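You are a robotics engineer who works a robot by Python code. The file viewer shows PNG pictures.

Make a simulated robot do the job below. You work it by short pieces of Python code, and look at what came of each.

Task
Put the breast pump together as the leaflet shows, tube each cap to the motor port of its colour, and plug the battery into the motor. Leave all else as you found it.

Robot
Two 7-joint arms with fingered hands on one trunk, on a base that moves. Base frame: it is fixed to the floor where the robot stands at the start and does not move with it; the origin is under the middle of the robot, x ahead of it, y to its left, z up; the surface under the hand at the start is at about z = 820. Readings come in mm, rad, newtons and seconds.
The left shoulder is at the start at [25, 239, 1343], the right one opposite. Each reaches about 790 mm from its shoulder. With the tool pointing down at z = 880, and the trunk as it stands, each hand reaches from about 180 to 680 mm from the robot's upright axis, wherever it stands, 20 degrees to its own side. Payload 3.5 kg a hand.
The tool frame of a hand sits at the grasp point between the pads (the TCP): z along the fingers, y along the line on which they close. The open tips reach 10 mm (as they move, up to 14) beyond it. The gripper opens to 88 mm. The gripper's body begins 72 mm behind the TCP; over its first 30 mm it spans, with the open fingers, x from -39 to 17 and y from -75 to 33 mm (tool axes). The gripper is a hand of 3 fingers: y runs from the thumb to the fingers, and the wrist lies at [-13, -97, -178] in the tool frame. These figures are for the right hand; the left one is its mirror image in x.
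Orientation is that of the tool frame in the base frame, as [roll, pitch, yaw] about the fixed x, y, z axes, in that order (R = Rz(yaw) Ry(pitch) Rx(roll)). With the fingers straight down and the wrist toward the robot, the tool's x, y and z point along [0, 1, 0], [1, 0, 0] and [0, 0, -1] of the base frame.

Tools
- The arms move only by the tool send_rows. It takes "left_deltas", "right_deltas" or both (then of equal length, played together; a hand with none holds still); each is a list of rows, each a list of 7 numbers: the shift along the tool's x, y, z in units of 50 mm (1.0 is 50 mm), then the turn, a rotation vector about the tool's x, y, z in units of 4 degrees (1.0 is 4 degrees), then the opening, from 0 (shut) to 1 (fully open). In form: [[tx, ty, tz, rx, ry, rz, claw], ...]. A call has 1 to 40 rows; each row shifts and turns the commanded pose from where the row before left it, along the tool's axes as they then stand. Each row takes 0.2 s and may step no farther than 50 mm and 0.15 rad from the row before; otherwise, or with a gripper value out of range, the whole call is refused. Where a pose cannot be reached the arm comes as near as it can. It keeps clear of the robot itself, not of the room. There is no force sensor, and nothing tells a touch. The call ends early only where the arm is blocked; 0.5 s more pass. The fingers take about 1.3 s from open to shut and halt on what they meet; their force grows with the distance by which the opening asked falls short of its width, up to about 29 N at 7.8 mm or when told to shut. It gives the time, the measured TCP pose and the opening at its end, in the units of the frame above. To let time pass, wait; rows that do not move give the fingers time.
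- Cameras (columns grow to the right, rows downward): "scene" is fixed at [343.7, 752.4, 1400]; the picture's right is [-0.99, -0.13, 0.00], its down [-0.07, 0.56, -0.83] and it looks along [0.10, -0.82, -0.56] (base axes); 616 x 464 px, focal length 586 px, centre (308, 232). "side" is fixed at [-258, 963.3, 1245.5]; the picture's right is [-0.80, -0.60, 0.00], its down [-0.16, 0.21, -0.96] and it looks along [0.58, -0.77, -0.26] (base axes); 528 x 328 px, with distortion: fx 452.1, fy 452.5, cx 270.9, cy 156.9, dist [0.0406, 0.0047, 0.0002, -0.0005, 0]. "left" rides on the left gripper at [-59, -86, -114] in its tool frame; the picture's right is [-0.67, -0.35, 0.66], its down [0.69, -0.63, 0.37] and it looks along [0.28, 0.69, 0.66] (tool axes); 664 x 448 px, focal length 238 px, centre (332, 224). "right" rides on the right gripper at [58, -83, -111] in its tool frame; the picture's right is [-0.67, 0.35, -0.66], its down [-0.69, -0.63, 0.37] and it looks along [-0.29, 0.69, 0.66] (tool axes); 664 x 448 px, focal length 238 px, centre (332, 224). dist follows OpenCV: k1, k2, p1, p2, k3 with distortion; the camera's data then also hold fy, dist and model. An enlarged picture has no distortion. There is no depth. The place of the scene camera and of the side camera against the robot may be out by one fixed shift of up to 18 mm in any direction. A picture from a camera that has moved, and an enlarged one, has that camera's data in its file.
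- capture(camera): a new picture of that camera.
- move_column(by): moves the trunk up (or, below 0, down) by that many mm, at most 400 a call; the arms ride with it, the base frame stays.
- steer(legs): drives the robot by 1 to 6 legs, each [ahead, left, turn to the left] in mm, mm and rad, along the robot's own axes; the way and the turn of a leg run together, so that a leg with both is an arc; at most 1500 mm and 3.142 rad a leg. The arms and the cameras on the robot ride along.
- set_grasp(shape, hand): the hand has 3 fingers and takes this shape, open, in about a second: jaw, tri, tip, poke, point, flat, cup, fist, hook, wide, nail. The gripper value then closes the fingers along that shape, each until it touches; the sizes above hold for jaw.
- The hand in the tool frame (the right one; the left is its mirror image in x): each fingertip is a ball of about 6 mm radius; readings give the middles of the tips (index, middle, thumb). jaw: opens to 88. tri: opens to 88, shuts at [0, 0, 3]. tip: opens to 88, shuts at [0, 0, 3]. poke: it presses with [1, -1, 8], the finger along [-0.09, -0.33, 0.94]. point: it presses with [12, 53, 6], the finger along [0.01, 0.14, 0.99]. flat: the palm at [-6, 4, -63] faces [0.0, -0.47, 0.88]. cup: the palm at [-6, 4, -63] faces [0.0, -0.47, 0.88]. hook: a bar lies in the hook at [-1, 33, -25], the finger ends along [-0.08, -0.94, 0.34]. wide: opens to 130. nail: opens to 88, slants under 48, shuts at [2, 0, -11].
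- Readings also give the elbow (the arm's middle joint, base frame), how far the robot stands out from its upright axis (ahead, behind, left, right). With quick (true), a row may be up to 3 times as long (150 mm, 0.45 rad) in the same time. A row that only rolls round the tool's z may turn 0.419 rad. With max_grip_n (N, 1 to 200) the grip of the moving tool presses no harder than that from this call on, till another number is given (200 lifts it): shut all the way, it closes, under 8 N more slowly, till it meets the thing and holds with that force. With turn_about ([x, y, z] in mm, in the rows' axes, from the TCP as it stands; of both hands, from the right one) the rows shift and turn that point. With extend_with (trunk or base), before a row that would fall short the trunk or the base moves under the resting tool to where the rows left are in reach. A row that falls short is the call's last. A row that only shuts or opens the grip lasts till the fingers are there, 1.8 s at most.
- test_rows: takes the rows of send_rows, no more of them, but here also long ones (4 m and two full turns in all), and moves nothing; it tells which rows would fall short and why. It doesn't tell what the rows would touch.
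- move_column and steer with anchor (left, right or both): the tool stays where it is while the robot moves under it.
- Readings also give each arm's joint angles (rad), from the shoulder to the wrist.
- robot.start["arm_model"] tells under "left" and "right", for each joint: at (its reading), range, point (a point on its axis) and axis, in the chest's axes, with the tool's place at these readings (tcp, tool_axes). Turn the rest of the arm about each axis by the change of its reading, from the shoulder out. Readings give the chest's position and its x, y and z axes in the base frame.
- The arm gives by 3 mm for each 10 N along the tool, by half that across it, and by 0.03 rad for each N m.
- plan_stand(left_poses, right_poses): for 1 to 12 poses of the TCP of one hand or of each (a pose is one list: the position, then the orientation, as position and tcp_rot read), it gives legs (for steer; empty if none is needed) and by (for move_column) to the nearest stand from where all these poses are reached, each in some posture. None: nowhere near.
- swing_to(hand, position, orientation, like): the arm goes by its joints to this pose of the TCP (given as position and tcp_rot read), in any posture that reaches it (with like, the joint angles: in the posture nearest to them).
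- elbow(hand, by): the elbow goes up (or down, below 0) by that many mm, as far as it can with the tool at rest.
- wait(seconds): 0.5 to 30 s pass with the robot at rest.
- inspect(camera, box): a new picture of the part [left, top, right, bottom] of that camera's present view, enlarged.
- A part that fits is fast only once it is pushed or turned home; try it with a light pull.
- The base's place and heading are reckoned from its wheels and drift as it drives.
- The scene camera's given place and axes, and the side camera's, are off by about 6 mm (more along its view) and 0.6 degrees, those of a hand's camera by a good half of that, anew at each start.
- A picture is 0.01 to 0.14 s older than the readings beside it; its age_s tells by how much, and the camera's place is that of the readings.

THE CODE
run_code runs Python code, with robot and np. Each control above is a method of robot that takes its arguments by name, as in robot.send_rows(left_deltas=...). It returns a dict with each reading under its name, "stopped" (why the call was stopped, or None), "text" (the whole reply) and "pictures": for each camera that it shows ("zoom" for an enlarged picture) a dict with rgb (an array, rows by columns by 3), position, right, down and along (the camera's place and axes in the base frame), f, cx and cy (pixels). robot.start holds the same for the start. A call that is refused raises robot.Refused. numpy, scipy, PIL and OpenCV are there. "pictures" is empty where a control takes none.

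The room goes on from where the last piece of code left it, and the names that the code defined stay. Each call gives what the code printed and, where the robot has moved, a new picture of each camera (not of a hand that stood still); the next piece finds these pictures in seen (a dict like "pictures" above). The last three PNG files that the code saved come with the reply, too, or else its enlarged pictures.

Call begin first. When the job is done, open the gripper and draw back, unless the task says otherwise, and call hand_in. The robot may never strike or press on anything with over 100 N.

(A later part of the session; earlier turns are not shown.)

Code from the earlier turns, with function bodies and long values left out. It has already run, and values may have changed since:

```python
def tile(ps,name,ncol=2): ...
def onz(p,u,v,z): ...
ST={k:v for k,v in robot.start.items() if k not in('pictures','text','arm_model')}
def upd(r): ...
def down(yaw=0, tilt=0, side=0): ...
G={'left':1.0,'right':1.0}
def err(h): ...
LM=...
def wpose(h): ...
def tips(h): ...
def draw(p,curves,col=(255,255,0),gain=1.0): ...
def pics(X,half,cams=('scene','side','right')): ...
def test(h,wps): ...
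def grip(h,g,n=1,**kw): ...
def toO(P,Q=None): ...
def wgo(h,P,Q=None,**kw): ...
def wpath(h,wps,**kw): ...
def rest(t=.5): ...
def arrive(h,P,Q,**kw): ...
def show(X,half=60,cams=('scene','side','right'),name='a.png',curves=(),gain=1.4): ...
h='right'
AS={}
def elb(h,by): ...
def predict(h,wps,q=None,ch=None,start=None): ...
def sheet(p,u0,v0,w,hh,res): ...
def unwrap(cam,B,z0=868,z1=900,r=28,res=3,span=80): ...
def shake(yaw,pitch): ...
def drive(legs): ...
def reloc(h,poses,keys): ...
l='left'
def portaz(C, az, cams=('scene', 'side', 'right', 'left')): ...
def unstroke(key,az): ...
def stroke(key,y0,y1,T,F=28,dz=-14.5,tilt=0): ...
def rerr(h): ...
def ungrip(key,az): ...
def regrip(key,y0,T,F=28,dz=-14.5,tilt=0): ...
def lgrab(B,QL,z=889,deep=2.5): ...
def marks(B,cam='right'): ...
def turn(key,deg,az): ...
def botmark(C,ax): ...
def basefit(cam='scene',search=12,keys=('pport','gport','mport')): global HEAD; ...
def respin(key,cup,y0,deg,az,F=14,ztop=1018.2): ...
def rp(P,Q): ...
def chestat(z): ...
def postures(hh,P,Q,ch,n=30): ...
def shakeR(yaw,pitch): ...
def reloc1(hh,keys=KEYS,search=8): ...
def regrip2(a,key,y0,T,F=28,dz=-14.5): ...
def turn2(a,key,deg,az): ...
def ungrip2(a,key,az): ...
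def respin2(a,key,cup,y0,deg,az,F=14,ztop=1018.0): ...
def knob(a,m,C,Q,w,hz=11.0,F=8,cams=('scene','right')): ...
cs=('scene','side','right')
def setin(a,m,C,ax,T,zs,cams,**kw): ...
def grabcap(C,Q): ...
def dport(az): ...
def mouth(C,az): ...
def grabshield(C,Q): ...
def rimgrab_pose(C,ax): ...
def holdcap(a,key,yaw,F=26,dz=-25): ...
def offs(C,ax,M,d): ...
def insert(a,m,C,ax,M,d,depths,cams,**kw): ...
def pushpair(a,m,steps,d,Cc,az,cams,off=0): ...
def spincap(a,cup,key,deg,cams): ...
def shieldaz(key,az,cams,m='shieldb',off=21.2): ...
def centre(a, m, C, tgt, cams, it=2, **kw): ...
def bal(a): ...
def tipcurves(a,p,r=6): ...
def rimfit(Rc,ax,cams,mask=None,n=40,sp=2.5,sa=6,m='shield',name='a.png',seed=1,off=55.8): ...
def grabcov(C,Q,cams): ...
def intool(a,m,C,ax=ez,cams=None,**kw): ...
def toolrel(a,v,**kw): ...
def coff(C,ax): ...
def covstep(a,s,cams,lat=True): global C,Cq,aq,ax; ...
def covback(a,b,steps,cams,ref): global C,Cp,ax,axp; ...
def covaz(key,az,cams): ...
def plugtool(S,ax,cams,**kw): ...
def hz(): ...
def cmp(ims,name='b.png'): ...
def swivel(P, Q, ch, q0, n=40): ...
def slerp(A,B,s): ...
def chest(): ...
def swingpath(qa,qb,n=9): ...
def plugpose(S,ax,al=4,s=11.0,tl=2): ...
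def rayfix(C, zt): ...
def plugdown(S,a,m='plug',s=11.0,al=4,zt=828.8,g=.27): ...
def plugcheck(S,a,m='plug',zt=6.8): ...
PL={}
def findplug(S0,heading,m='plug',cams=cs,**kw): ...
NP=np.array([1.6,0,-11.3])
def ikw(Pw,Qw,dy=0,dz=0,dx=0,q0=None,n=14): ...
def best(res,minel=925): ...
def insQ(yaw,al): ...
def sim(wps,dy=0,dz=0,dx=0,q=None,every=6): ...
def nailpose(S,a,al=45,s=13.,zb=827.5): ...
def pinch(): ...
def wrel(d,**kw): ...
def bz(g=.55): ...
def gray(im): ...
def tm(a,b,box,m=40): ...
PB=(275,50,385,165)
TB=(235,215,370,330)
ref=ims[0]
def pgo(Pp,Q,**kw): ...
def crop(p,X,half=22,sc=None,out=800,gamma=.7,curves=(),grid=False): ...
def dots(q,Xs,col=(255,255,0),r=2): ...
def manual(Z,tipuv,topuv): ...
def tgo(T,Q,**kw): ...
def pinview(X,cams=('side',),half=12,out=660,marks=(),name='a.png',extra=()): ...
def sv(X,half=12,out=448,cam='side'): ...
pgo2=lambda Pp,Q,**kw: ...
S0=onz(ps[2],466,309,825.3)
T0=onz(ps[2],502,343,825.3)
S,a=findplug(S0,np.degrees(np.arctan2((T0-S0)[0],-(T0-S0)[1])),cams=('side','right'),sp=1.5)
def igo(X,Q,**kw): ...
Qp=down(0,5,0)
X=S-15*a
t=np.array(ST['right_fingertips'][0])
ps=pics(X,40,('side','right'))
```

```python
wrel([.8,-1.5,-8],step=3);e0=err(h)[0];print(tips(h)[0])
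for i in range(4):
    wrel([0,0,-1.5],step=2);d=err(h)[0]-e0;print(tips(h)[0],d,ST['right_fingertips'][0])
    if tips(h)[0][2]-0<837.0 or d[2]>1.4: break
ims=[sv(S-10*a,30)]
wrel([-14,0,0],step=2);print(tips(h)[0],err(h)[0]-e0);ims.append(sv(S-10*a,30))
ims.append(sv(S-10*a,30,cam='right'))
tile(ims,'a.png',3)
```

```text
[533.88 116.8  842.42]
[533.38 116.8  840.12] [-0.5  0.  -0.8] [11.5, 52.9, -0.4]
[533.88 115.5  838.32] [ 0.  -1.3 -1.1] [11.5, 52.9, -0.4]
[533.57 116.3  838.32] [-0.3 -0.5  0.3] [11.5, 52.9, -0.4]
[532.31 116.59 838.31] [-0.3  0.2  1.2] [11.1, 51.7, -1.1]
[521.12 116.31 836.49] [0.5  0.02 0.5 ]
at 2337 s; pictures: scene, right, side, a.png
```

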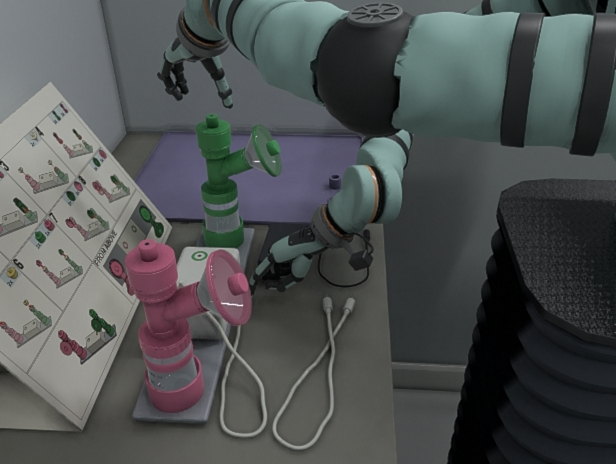

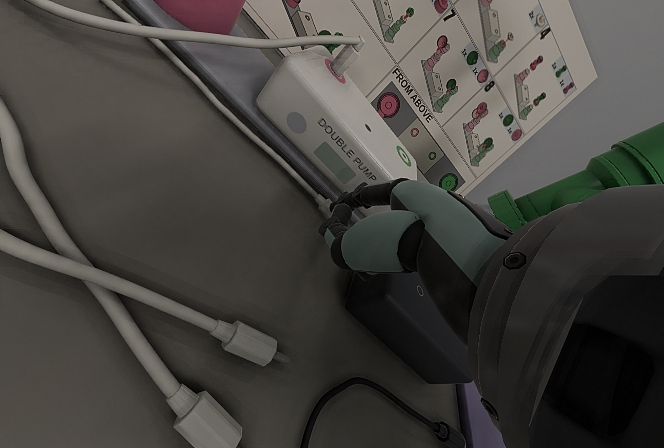

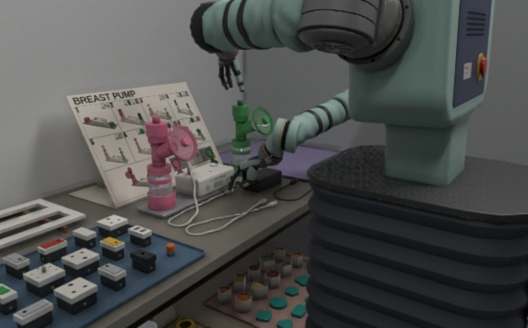

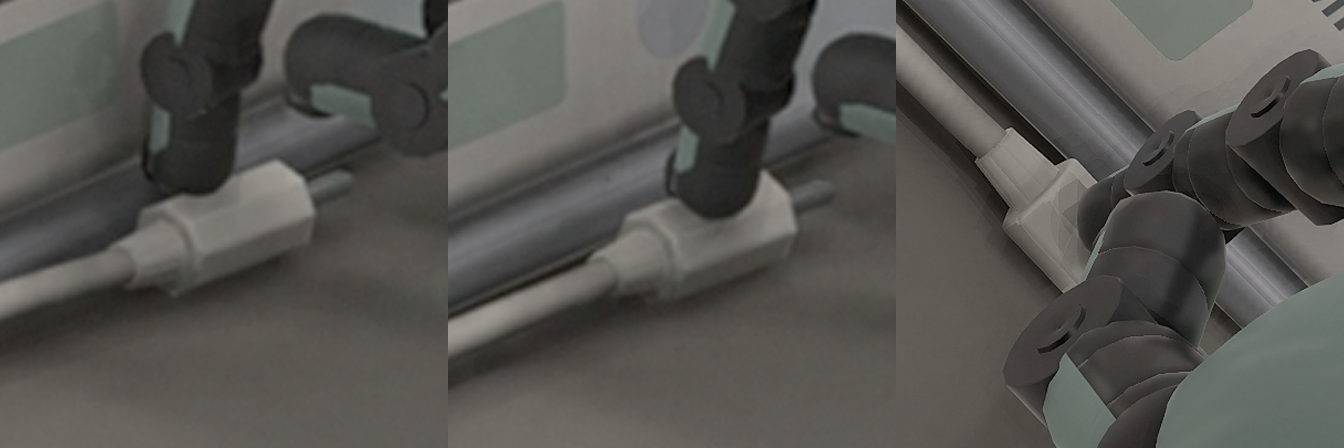

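```python
wrel([0,0,5],step=3);wrel([12.5,2,0],step=4);print(tips(h)[0]);e0=err(h)[0]
wrel([0,0,-6],step=2);print(tips(h)[0],err(h)[0]-e0);ims=[sv(S-10*a,30)]
wrel([-4,0,-4],step=1.5);print(tips(h)[0],err(h)[0]-e0);ims.append(sv(S-10*a,30))
wrel([-8,0,-1],step=2);print(tips(h)[0],err(h)[0]-e0);ims.append(sv(S-10*a,30))
tile(ims,'a.png',3)
```

```text
[532.73 117.3  839.48]
[532.23 119.3  834.38] [-0.5  2.   0.9]
[525.69 118.2  831.47] [-0.7  1.4  1.6]
[519.38 116.41 830.27] [ 1.   -0.39  1.4 ]
at 2345 s; pictures: scene, right, side, a.png
```

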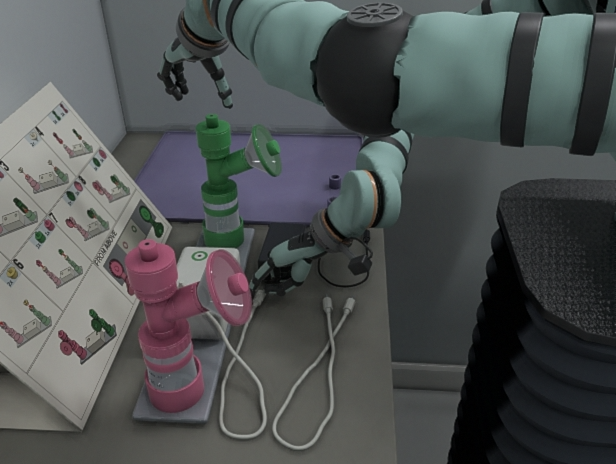

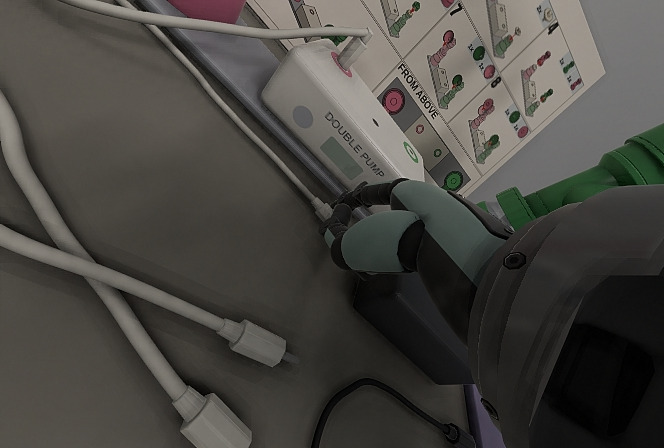

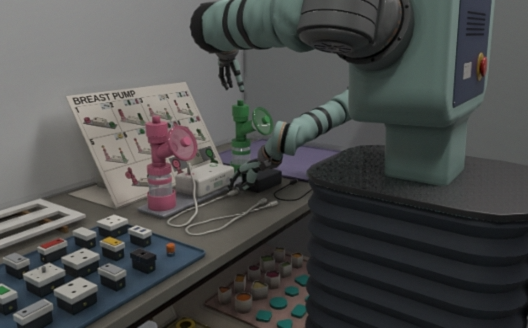

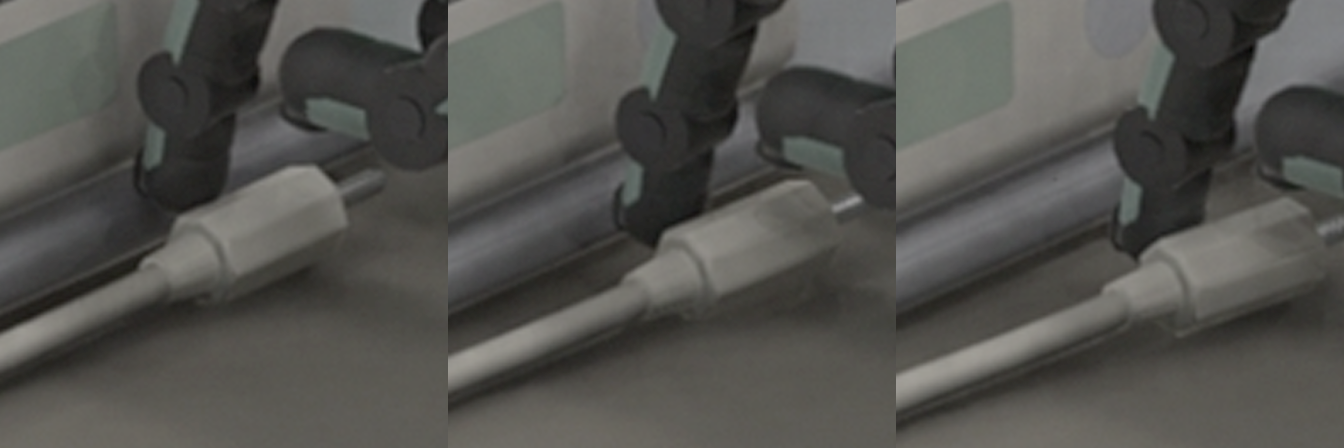

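```python
wrel([-20,3,0],step=4);print(tips(h)[0]);ims=[sv([485,115,826],35),sv([485,115,826],35,cam='scene')]
wrel([-19,4,0],step=4);print(tips(h)[0]);ims+=[sv([470,115,826],35),sv([470,115,826],35,cam='scene')]
wrel([5,0,3],step=3);wrel([0,-20,75],step=12)
tile(ims,'b.png',4)
S,a=findplug([468,109,825.3],-15,sp=3,n=40);PL['D']=(S,a)
```

```text
[498.99 119.63 830.67]
[480.09 123.85 830.47]
plug score 157/247 C [466.86 115.   825.21] ax [-20.06 -69.94  -0.17]
at 2353 s; pictures: scene, right, side, b.png, a.png
```

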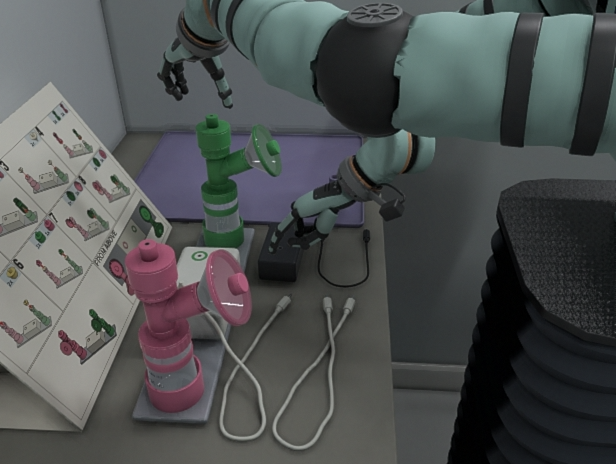

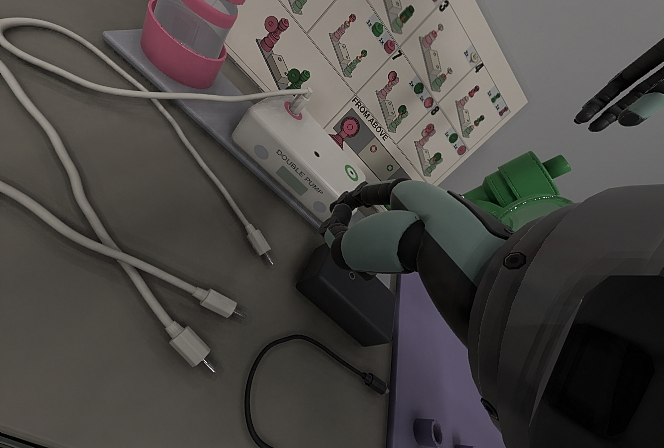

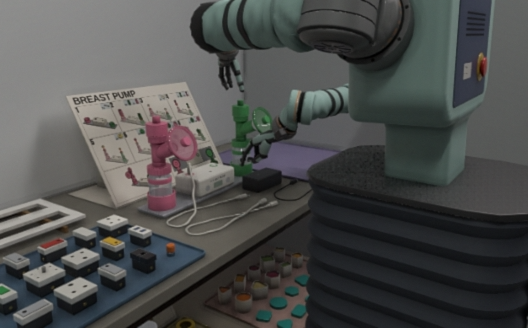

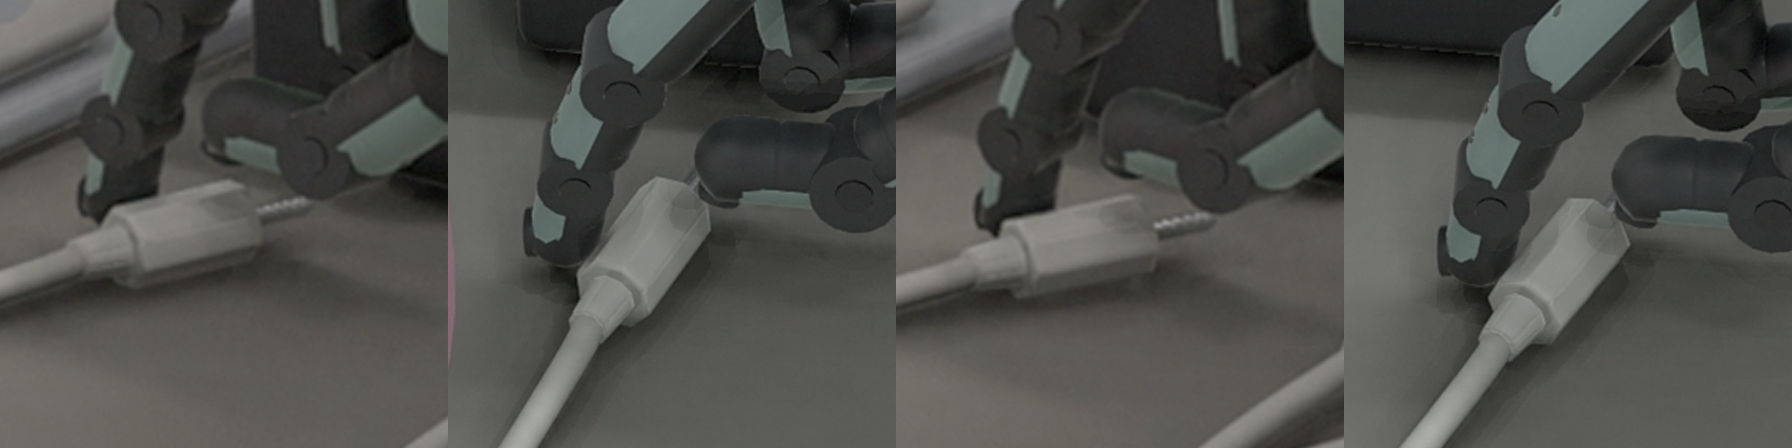

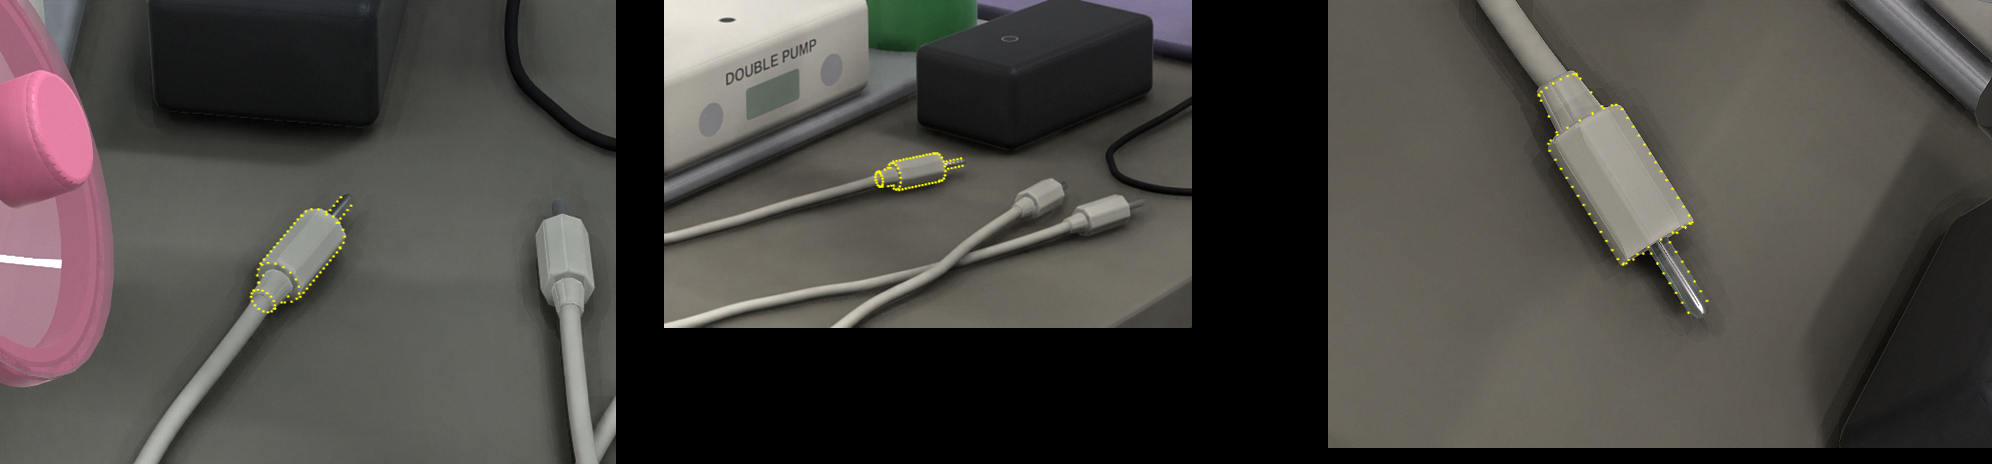

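```python
Pg,Qg=nailpose(S,a,al=42);pc=np.array(AS['pcap'][0] if isinstance(AS['pcap'],tuple) else AS['pcap']);print(AS['pcap'])
Qb=insQ(50,42)
q=sim([(Pg+[0,0,40],Qg),(Pg,Qg),(Pg+[0,0,35],down(-20,0,-32)),([470,125,900],down(-25,0,0)),([470,125,950],Qb),([490,140,1090],Qb),([575,200,1100],Qb),(pc+[0,0,45],Qb),(pc+[0,0,6],Qb)])
pl,Rl=wpose(l);print(pl,ST['left_joint angles'])
for Pk,Qk in (([660,480,1330],down(10,55,0)),([640,520,1300],down(15,45,0))):
    w=[toO(pl+[0,0,130],down(-25,15,-10)),toO([640,250,1290],down(-5,40,0)),toO(Pk,Qk)]
    print(test(l,w));o=predict(l,w);print([x[1].round().tolist() for x in o[::6]],o[-1][0].round(2),o[-1][1],o[-1][2])
```

```text
[ 572.24  305.84 1052.25]
  P [468.0, 119.0, 860.0] q [0.96, -0.01, -1.18, 1.0, 1.19, -2.62, 2.28] el [293.0, 5.0, 1072.0] minmargin 0.22 minel 1059
  P [468.0, 119.0, 820.0] q [0.99, -0.07, -1.31, 0.8, 1.09, -2.32, 2.14] el [288.0, 24.0, 1075.0] minmargin 0.33 minel 1074
  P [468.0, 119.0, 855.0] q [0.93, 0.1, -1.19, 1.2, 1.17, -2.51, 2.32] el [298.0, -30.0, 1067.0] minmargin 0.35 minel 1067
  P [470, 125, 900] q [0.83, 0.38, -1.07, 1.73, 1.03, -2.25, 2.48] el [293.0, -120.0, 1062.0] minmargin 0.36 minel 1062
  P [470, 125, 950] q [0.6, 0.6, -1.08, 2.08, 0.32, -1.72, 2.92] el [238.0, -199.0, 1042.0] minmargin 0.08 minel 1042
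  P [490, 140, 1090] q [0.75, 0.46, -0.77, 2.21, 0.77, -2.17, 2.84] el [282.0, -153.0, 1061.0] minmargin 0.09 minel 1043
  P [575, 200, 1100] q [1.0, 0.36, -0.82, 1.79, 0.71, -1.89, 2.75] el [329.0, -102.0, 1108.0] minmargin 0.17 minel 1067
  P [572.0, 306.0, 1097.0] q [1.15, 0.08, -0.9, 1.46, 0.62, -1.86, 2.82] el [335.0, -7.0, 1130.0] minmargin 0.18 minel 1109
  P [572.0, 306.0, 1058.0] q [1.11, 0.09, -0.97, 1.42, 0.56, -1.77, 2.84] el [329.0, -12.0, 1117.0] minmargin 0.16 minel 1117
[ 592.42    4.38 1091.5 ] [1.583, 0.129, -1.164, 0.892, 1.525, -1.056, 1.072]
every row is in reach
[[348.0, 334.0, 1256.0], [350.0, 348.0, 1303.0], [351.0, 401.0, 1326.0], [343.0, 463.0, 1331.0], [326.0, 515.0, 1330.0], [300.0, 565.0, 1327.0], [267.0, 606.0, 1324.0], [236.0, 635.0, 1321.0]] [ 1.46  1.28 -1.15  1.76  0.51 -1.11  1.78] [ 235.96  634.73 1320.85] [ 459.7   457.21 1352.6 ]
every row is in reach
[[348.0, 334.0, 1256.0], [350.0, 348.0, 1303.0], [351.0, 401.0, 1326.0], [343.0, 463.0, 1331.0], [326.0, 515.0, 1330.0], [300.0, 564.0, 1329.0], [266.0, 606.0, 1328.0], [232.0, 636.0, 1328.0]] [ 1.46  1.36 -1.17  1.78  0.75 -1.18  1.71] [ 216.    647.22 1328.81] [ 449.14  481.63 1357.2 ]
at 2353 s; pictures: scene, side
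```

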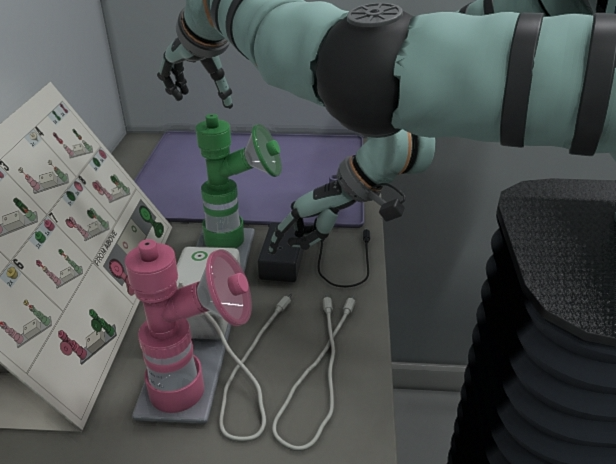

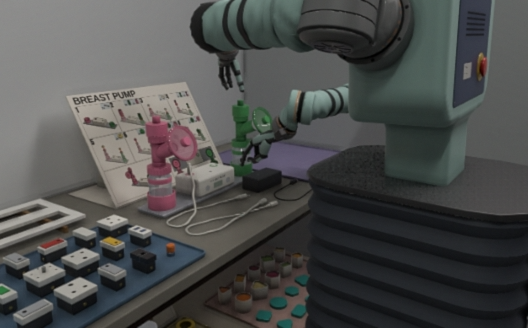

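```python
w=[(pl+[0,0,130],down(-25,15,-10)),([640,220,1340],down(-5,45,0)),([680,430,1420],down(5,65,0))]
print(test(l,[toO(*x) for x in w]));o=predict(l,[toO(*x) for x in w]);print(o[-1][0].round(2),o[-1][1],o[-1][2])
wpath(l,w,step=20,astep=3)
elb(h,-45)
upd(robot.set_grasp(shape='nail',hand='right'));G[h]=1.0;grip(h,.22,3);rest()
```

```text
every row is in reach
[ 1.6   1.16 -1.13  1.62  0.4  -1.01  1.74] [ 263.48  604.63 1341.54] [ 477.68  424.71 1407.32]
left at [ 679.3  429.9 1417.6] err [ 0.35  1.15 -1.44] [-0.03  0.44 -0.01] w 66.2 elb [261.9, 606.4, 1338.7]
elbow [247.6, -194.8, 1045.5] [0.621, 0.586, -1.042, 2.066, 0.698, -1.911, 1.93] (array([0.06, 2.59, 0.88]), array([0.02, 0.06, 0.04]))
right width 18.3 [[1.9, 15.2, -10.7], [-6.9, -3.3, -38.4], [1.7, -15.9, -11.2]]
at 2366 s; pictures: scene, right, left, side
```

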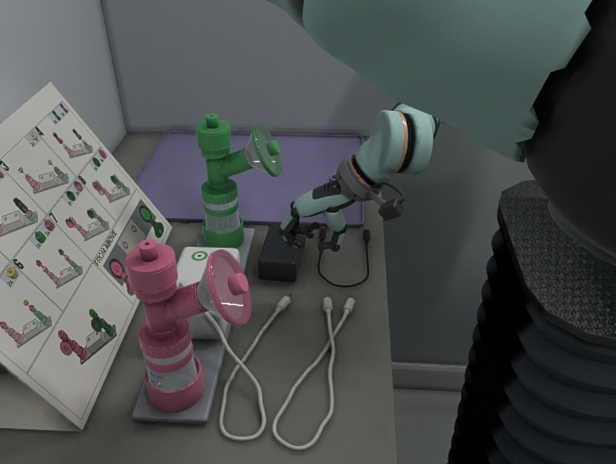

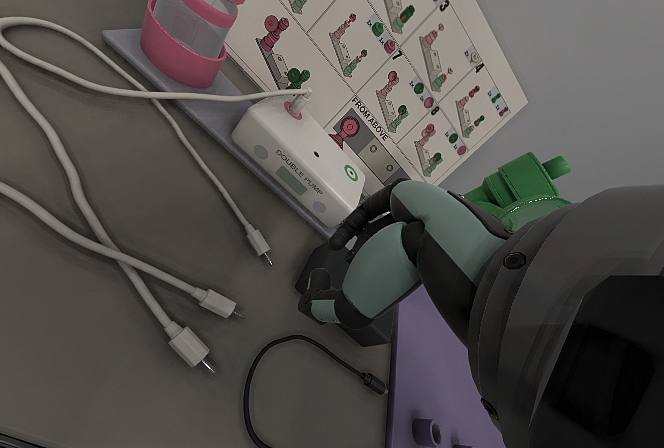

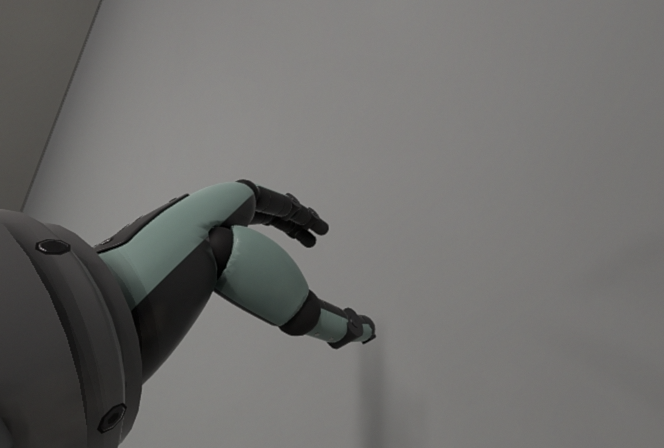

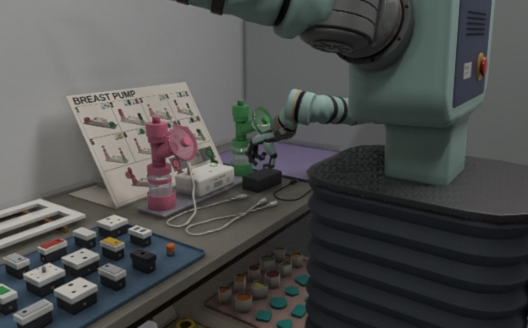

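```python
def nailhover(S,a,al=45,s=13.,zb=827.5,up=40):
    Pg,Qg=nailpose(S,a,al,s,zb)
    wgo(h,Pg+[0,0,up],Qg,step=12,astep=3);arrive(h,Pg+[0,0,14],Qg,step=8);print(ST['right_joint angles'])
    return Pg,Qg
def naildown(S,a,s=13.,zmin=826.8):
    want=S-s*np.r_[a[:2],0];d=want-pinch();wrel([d[0],d[1],833-pinch()[2]],step=3);e0=err(h)[0];print(pinch(),want)
    for i in range(5):
        wrel([0,0,-1.6],step=2);d=err(h)[0]-e0;print(pinch(),tips(h)[[0,2],2],d)
        if (d[2]>1.2 and pinch()[2]<829.6) or pinch()[2]<zmin: break
    return d[2]
Pg,Qg=nailhover(S,a,up=32)
ps=pics(S-13*a+[0,0,8],60,cs);tile([draw(q,tipcurves(h,q),gain=2) for q in ps if q is not None],'c.png',3)
```

```text
right at [469.1 116.8 854.6] err [-1.04  0.29  2.28] [-0.01 -0.06  0.19] w 18.3 elb [271.1, 18.3, 1052.1]
right arrived [466.85 120.42 835.8 ] off [-1.34  1.78  1.16] [-0.05 -0.05 -0.16] elb [275.8, 25.2, 1061.8]
[0.929, -0.089, -1.159, 0.846, 1.005, -2.489, 2.142]
at 2372 s; pictures: scene, right, side, c.png
```

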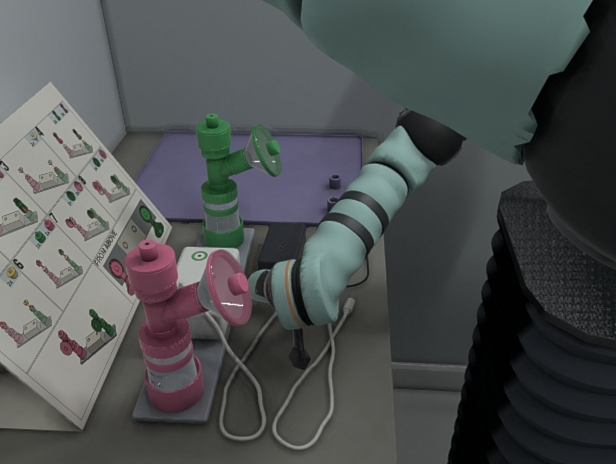

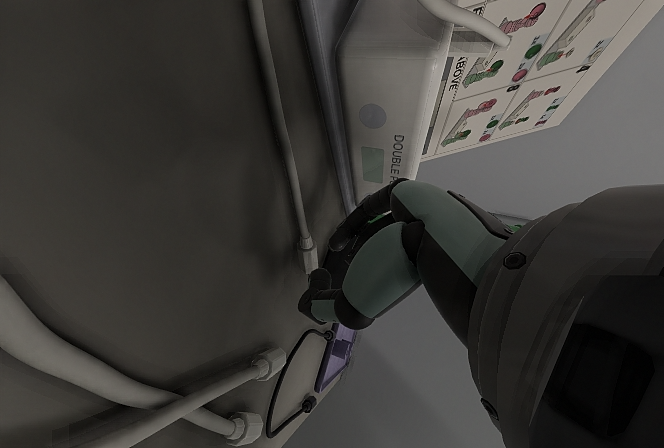

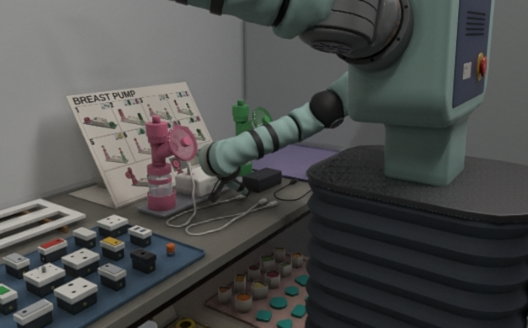

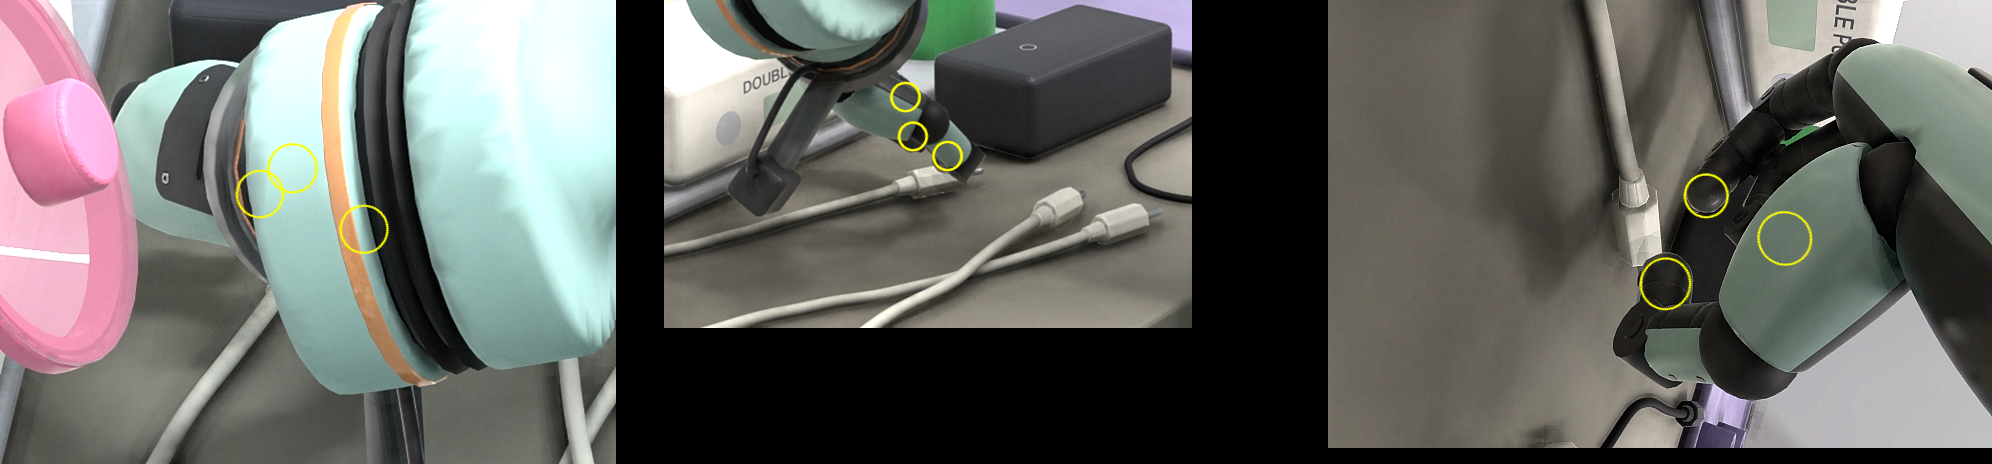

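```python
dz=naildown(S,a);tile([ref,bz()],'b.png',2)
```

```text
[471.72 123.81 833.96] [471.32 127.22 825.21]
[472.52 124.1  832.27] [832.04 832.5 ] [ 0.8  0.3 -0.1]
[472.7  124.22 830.66] [830.47 830.86] [ 1.   0.4 -0.1]
[472.5  125.12 829.66] [829.47 829.86] [0.8 1.3 0.5]
[470.65 125.66 827.62] [827.07 828.17] [-0.6  1.9 -0.3]
[472.62 125.52 827.08] [826.34 827.82] [1.  1.3 0.2]
at 2380 s; pictures: scene, right, side, b.png
```

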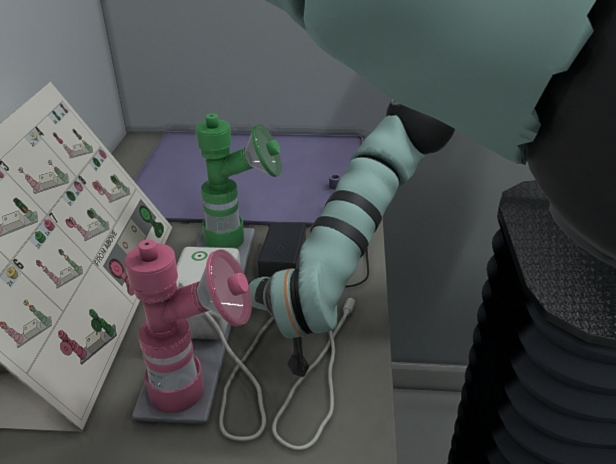

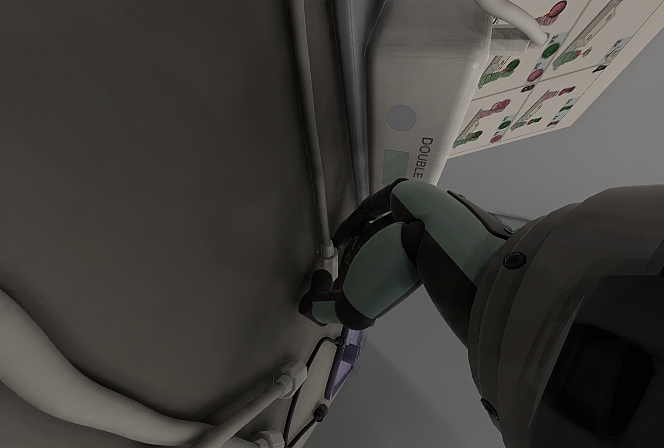

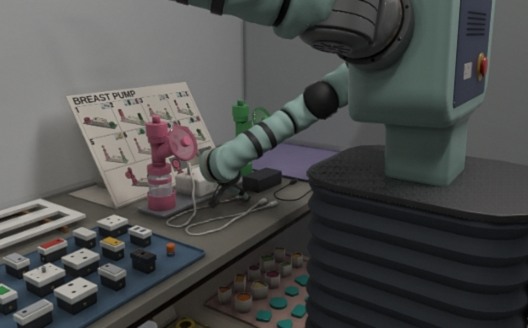

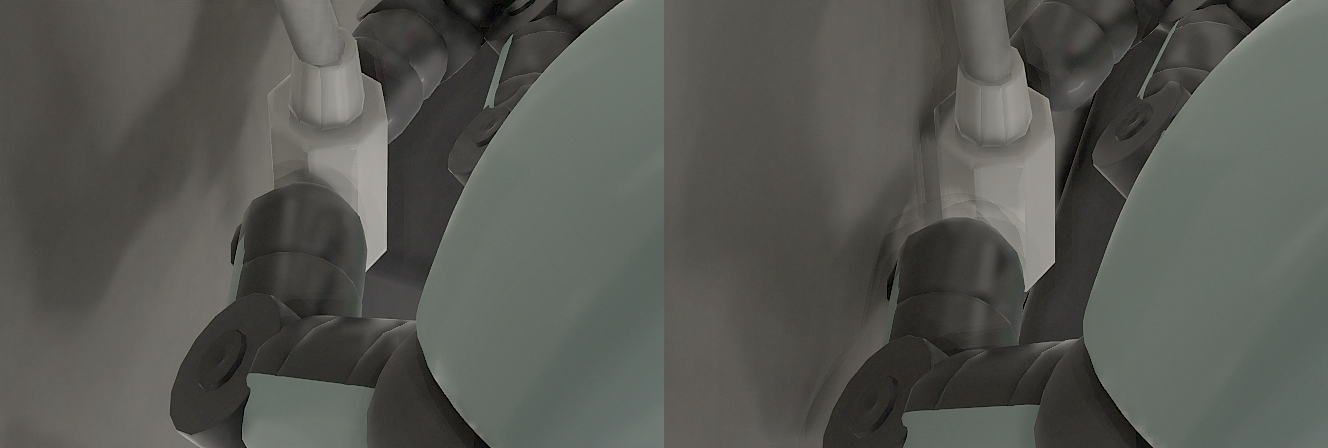

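```python
wrel([-.5,.5,-1.0],step=2);print(pinch(),err(h));i0=bz()
grip(h,0,1,max_grip_n=5);rest();i1=bz();print(pinch(),err(h),ST['right_width'])
wrel([0,0,10],step=3);grip(h,0,1,max_grip_n=6);i2=bz();print(pinch(),err(h),ST['right_width'],tm(ref,i2,PB),tm(ref,i2,TB))
tile([i0,i1,i2],'b.png',3)
```

```text
[472.83 125.58 826.45] (array([0.22, 0.76, 2.8 ]), array([-0.08, -0.14,  0.25]))
right width 14.3 [[1.5, 12.4, -10.8], [-6.9, -3.3, -38.4], [1.5, -11.9, -12.3]]
[474.02 125.27 828.06] (array([ 1.12, -0.24,  3.6 ]), array([-0.2 , -0.45,  0.05])) 12.9
right width 9.6 [[2.4, 10.0, -10.4], [-6.7, -3.2, -45.5], [1.9, -11.7, -11.8]]
[471.09 126.31 834.22] (array([-0.88,  1.36,  1.1 ]), array([-0.04, -0.03,  0.01])) 9.6 [-2.71 -6.92  0.9 ] [ 2.96 -4.2   0.9 ]
at 2384 s; pictures: scene, right, side, b.png
```

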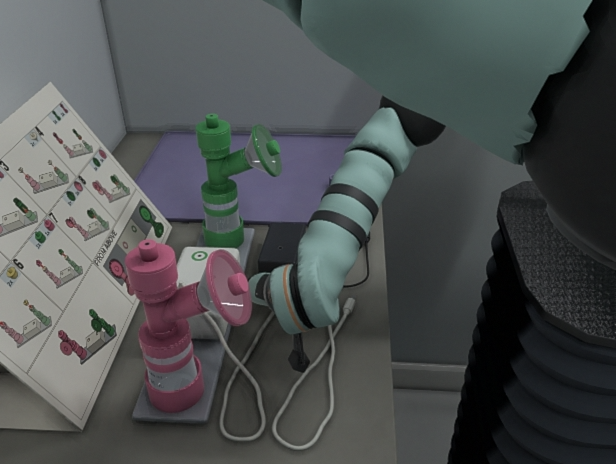

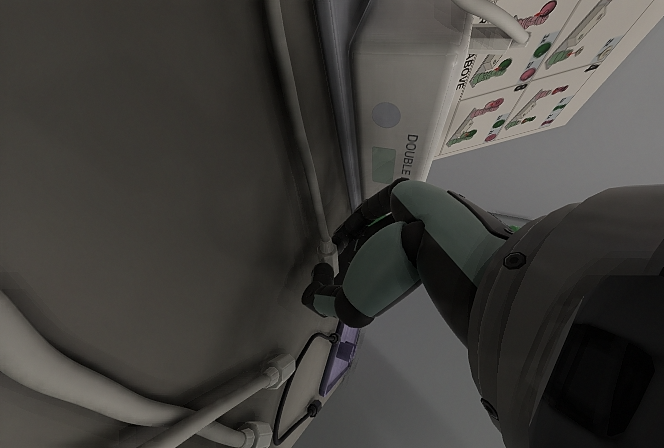

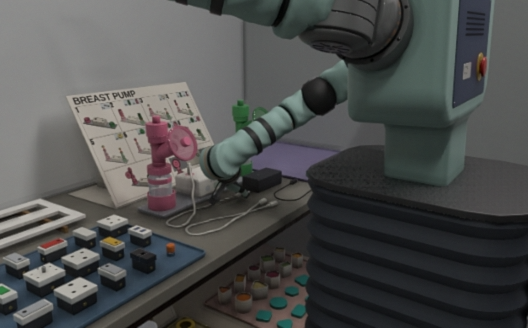

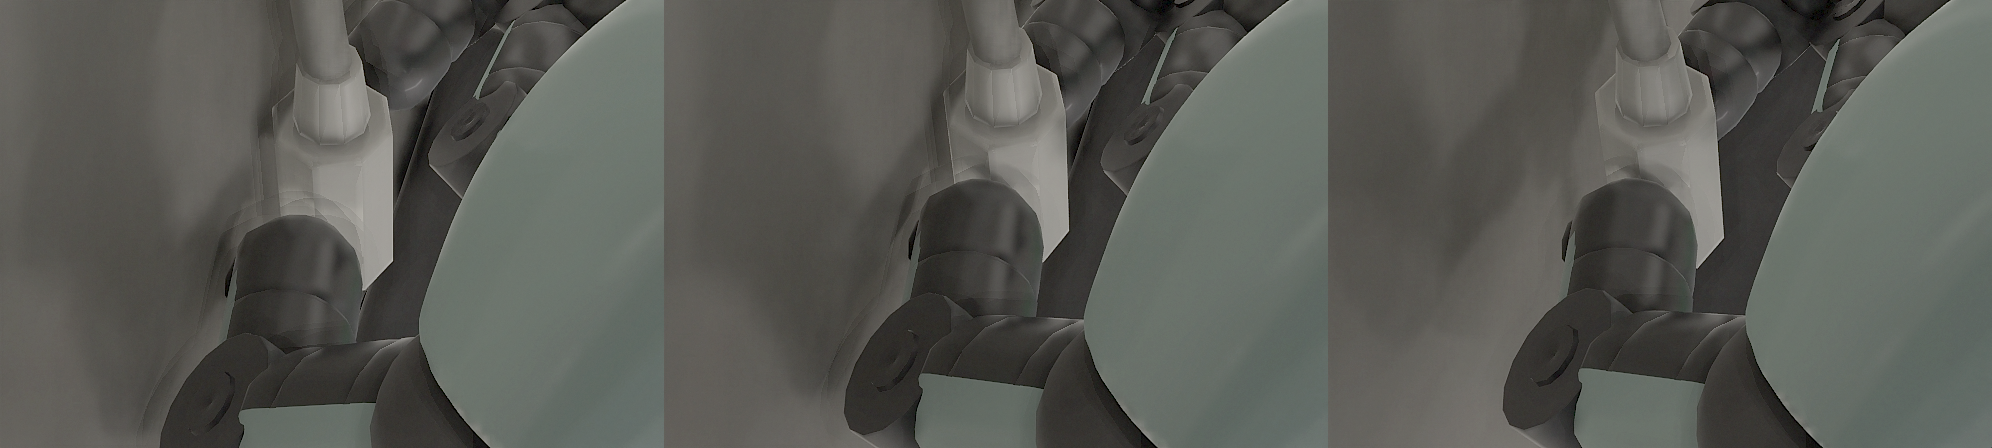

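```python
ims=[]
for Pp,Q in (([466,122,862],down(-20,0,-35)),([460,120,900],down(-27,0,0)),([465,120,935],insQ(42,45)),([470,120,1010],insQ(42,45))):
    pgo(Pp,Q);rest();ims.append(bz());print(ST['clock'],pinch(),ST['right_width'],ST['right_joint angles'])
tile(ims,'b.png',2)
ps=show([520,240,900],170,('scene','side'),'a.png')
```

```text
2385.8 [465.06 122.08 862.44] 9.5 [1.079, 0.147, -1.419, 1.222, 1.454, -2.501, 2.471]
2389.8 [459.43 119.86 900.64] 9.4 [0.988, 0.473, -1.306, 1.78, 1.19, -2.203, 2.719]
2394.2 [465.07 120.74 936.49] 9.1 [0.463, 0.435, -0.977, 2.004, 0.248, -1.862, 2.873]
Traceback (most recent call last):
  File "code313", line 3, in <module>
    pgo(Pp,Q);rest();ims.append(bz());print(ST['clock'],pinch(),ST['right_width'],ST['right_joint angles'])
    ~~~^^^^^^
  File "code287", line 3, in pgo
    if ST['right_width']<4: raise Exception('lost')
                            ^^^^^^^^^^^^^^^^^^^^^^^
Exception: lost
at 2396 s; pictures: scene, right, side, 8594_zoom.png, 8598_zoom.png, 8602_zoom.png
```

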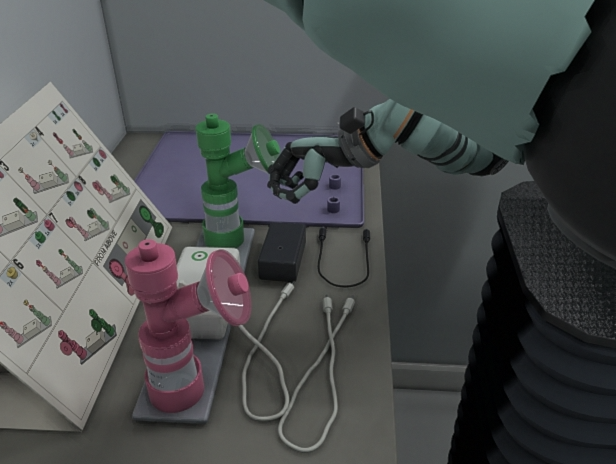

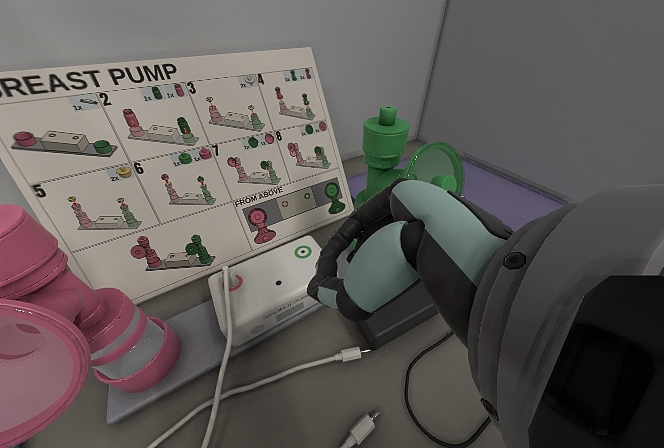

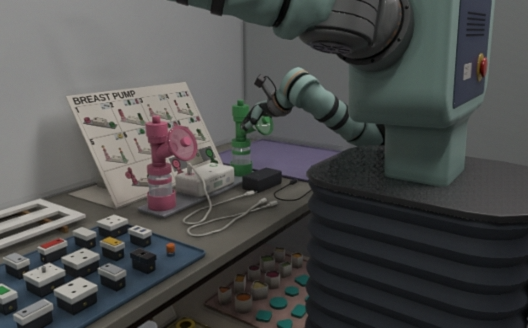

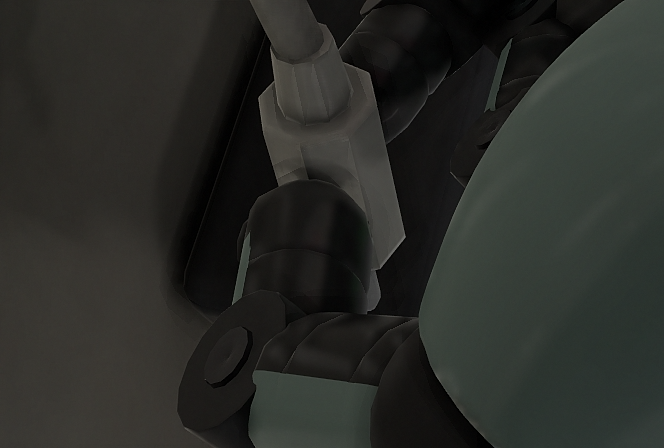

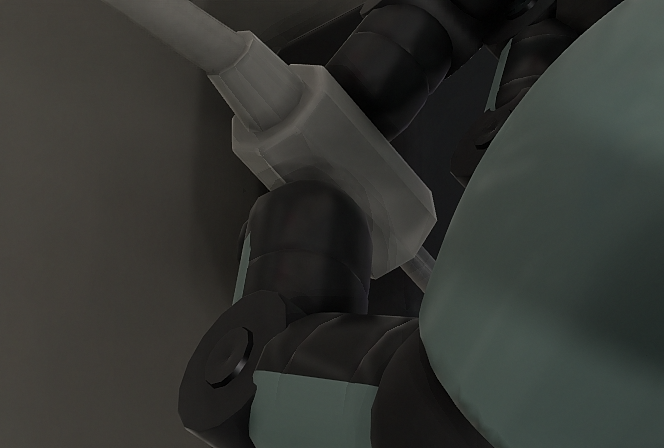

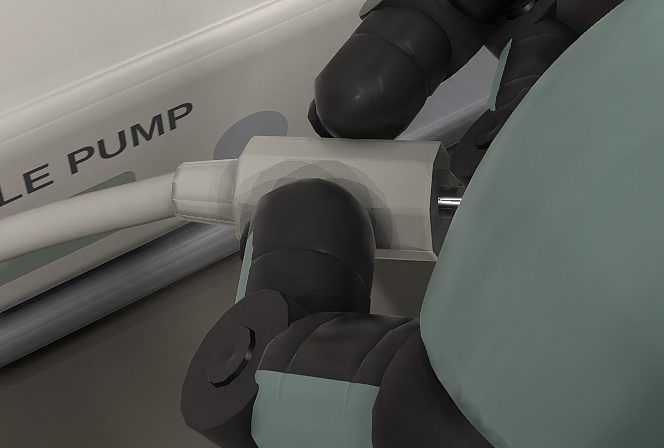

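```python
gc=np.array(AS['gcap']);gp=LM['gport']
for name,X in (('pcap',pc),('gcap',gc)):
  for dy in ((0,120,240) if name=='pcap' else (0,-120)):
    for yaw in (0,20,40,60):
        print(name,dy,yaw,best(ikw(X+[0,0,20],insQ(yaw,8),dy,n=12),900))
```

```text
pcap 0 0 
pcap 0 20 m0.29 el[330.0, 86.0, 1221.0] q[1.62, -0.11, -1.82, 1.07, 1.12, -2.14, -1.94] | m0.20 el[282.0, 63.0, 1089.0] q[1.03, -0.2, -1.03, 1.07, 1.78, 1.99, -0.79]
pcap 0 40 m0.16 el[307.0, -14.0, 1079.0] q[0.99, 0.07, -1.13, 1.41, -0.07, -1.65, -2.84] | m0.27 el[239.0, 19.0, 1024.0] q[0.7, -0.14, -0.78, 1.4, 1.88, 1.33, -0.86]
pcap 0 60 m0.05 el[284.0, -60.0, 1045.0] q[0.81, 0.17, -0.92, 1.54, -0.24, -1.03, 2.95] | m0.51 el[284.0, -60.0, 1045.0] q[0.81, 0.17, -0.92, 1.54, 2.36, 1.03, -0.74]
pcap 120 0 m0.22 el[308.0, 129.0, 1089.0] q[1.03, 0.0, -1.1, 1.25, 0.51, -2.65, -2.13] | m0.14 el[231.0, 172.0, 1033.0] q[0.72, -0.26, -0.64, 1.24, 1.23, 2.03, -1.03]
pcap 120 20 m0.61 el[327.0, 52.0, 1099.0] q[1.04, 0.27, -1.25, 1.6, 0.37, -2.26, -2.39] | m0.41 el[238.0, 93.0, 1010.0] q[0.64, 0.01, -0.79, 1.58, 1.65, 1.76, -1.0]
pcap 120 40 m0.33 el[189.0, 73.0, 979.0] q[0.43, 0.02, -0.58, 1.77, -0.47, -1.12, 2.67] | m0.06 el[127.0, 162.0, 980.0] q[0.25, -0.34, -0.31, 1.76, 2.13, 0.76, -1.38]
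pcap 120 60 m0.64 el[209.0, 7.0, 991.0] q[0.46, 0.25, -0.55, 1.82, -0.05, -0.8, 2.36] | m0.46 el[333.0, -67.0, 1167.0] q[1.13, 0.73, -1.44, 1.84, 2.41, 1.19, -0.18]
pcap 240 0 m0.43 el[272.0, 147.0, 1035.0] q[0.73, 0.26, -0.88, 1.67, 0.08, -2.36, -2.57] | m0.47 el[224.0, 188.0, 998.0] q[0.56, 0.07, -0.65, 1.66, 1.41, 2.0, -1.14]
pcap 240 20 m0.17 el[171.0, 165.0, 970.0] q[0.35, 0.09, -0.49, 1.88, -0.54, -1.38, 2.83] | m0.62 el[201.0, 126.0, 987.0] q[0.44, 0.25, -0.63, 1.89, 1.84, 1.57, -1.03]
pcap 240 40 m0.49 el[140.0, 155.0, 960.0] q[0.23, 0.09, -0.28, 1.98, -0.21, -0.89, 2.23] | m0.49 el[349.0, 49.0, 1272.0] q[1.52, 0.85, -1.99, 2.01, 2.37, 1.78, 0.05]
pcap 240 60 m0.06 el[354.0, 88.0, 1345.0] q[1.83, 0.77, -2.5, 1.95, -0.07, -1.48, -1.61] | m0.55 el[320.0, -2.0, 1273.0] q[1.45, 1.04, -1.96, 1.96, 2.23, 1.19, 0.35]
gcap 0 0 m0.54 el[284.0, -173.0, 1071.0] q[0.77, 0.56, -0.95, 1.77, 0.29, -2.32, -2.46] | m0.07 el[372.0, -107.0, 1297.0] q[1.69, 0.59, -2.13, 1.77, 2.79, 2.36, -0.02]
gcap 0 20 m0.56 el[342.0, -206.0, 1260.0] q[1.46, 0.89, -1.91, 1.95, 0.64, -2.04, -1.88] | m0.58 el[208.0, -194.0, 1018.0] q[0.45, 0.54, -0.6, 1.93, 2.06, 1.51, -0.89]
gcap 0 40 m0.52 el[287.0, -279.0, 1228.0] q[1.17, 1.13, -1.62, 1.99, -0.01, -1.39, -2.34] | m0.52 el[289.0, -277.0, 1232.0] q[1.2, 1.13, -1.65, 1.99, 2.34, 1.4, 0.02]
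gcap 0 60 m0.67 el[158.0, -195.0, 993.0] q[0.27, 0.46, -0.08, 1.84, 0.81, -0.61, 1.52] | m0.24 el[159.0, -98.0, 967.0] q[0.29, 0.1, 0.22, 1.84, -2.62, 0.91, -2.5]
gcap -120 0 m0.39 el[281.0, -168.0, 1043.0] q[0.8, 0.13, -0.85, 1.47, -0.01, -2.28, -2.61] | m0.22 el[373.0, -157.0, 1239.0] q[1.56, 0.32, -1.83, 1.48, 2.48, 2.64, -0.49]
gcap -120 20 m0.18 el[279.0, -246.0, 1047.0] q[0.75, 0.38, -0.94, 1.74, -0.04, -1.89, -2.82] | m0.65 el[244.0, -220.0, 1012.0] q[0.61, 0.25, -0.75, 1.74, 1.83, 1.7, -0.97]
gcap -120 40 m0.05 el[129.0, -81.0, 979.0] q[0.25, -0.35, -0.04, 1.85, -0.21, -0.67, 1.68] | m0.60 el[280.0, -318.0, 1083.0] q[0.78, 0.66, -1.01, 1.88, 2.27, 1.43, -0.61]
gcap -120 60 m0.05 el[279.0, -367.0, 1130.0] q[0.85, 0.87, -1.1, 1.86, -0.2, -0.86, -2.95] | m0.34 el[356.0, -287.0, 1310.0] q[1.69, 0.8, -2.22, 1.85, 2.31, 1.32, 0.52]
at 2396 s; pictures: none, as the robot has not moved
```

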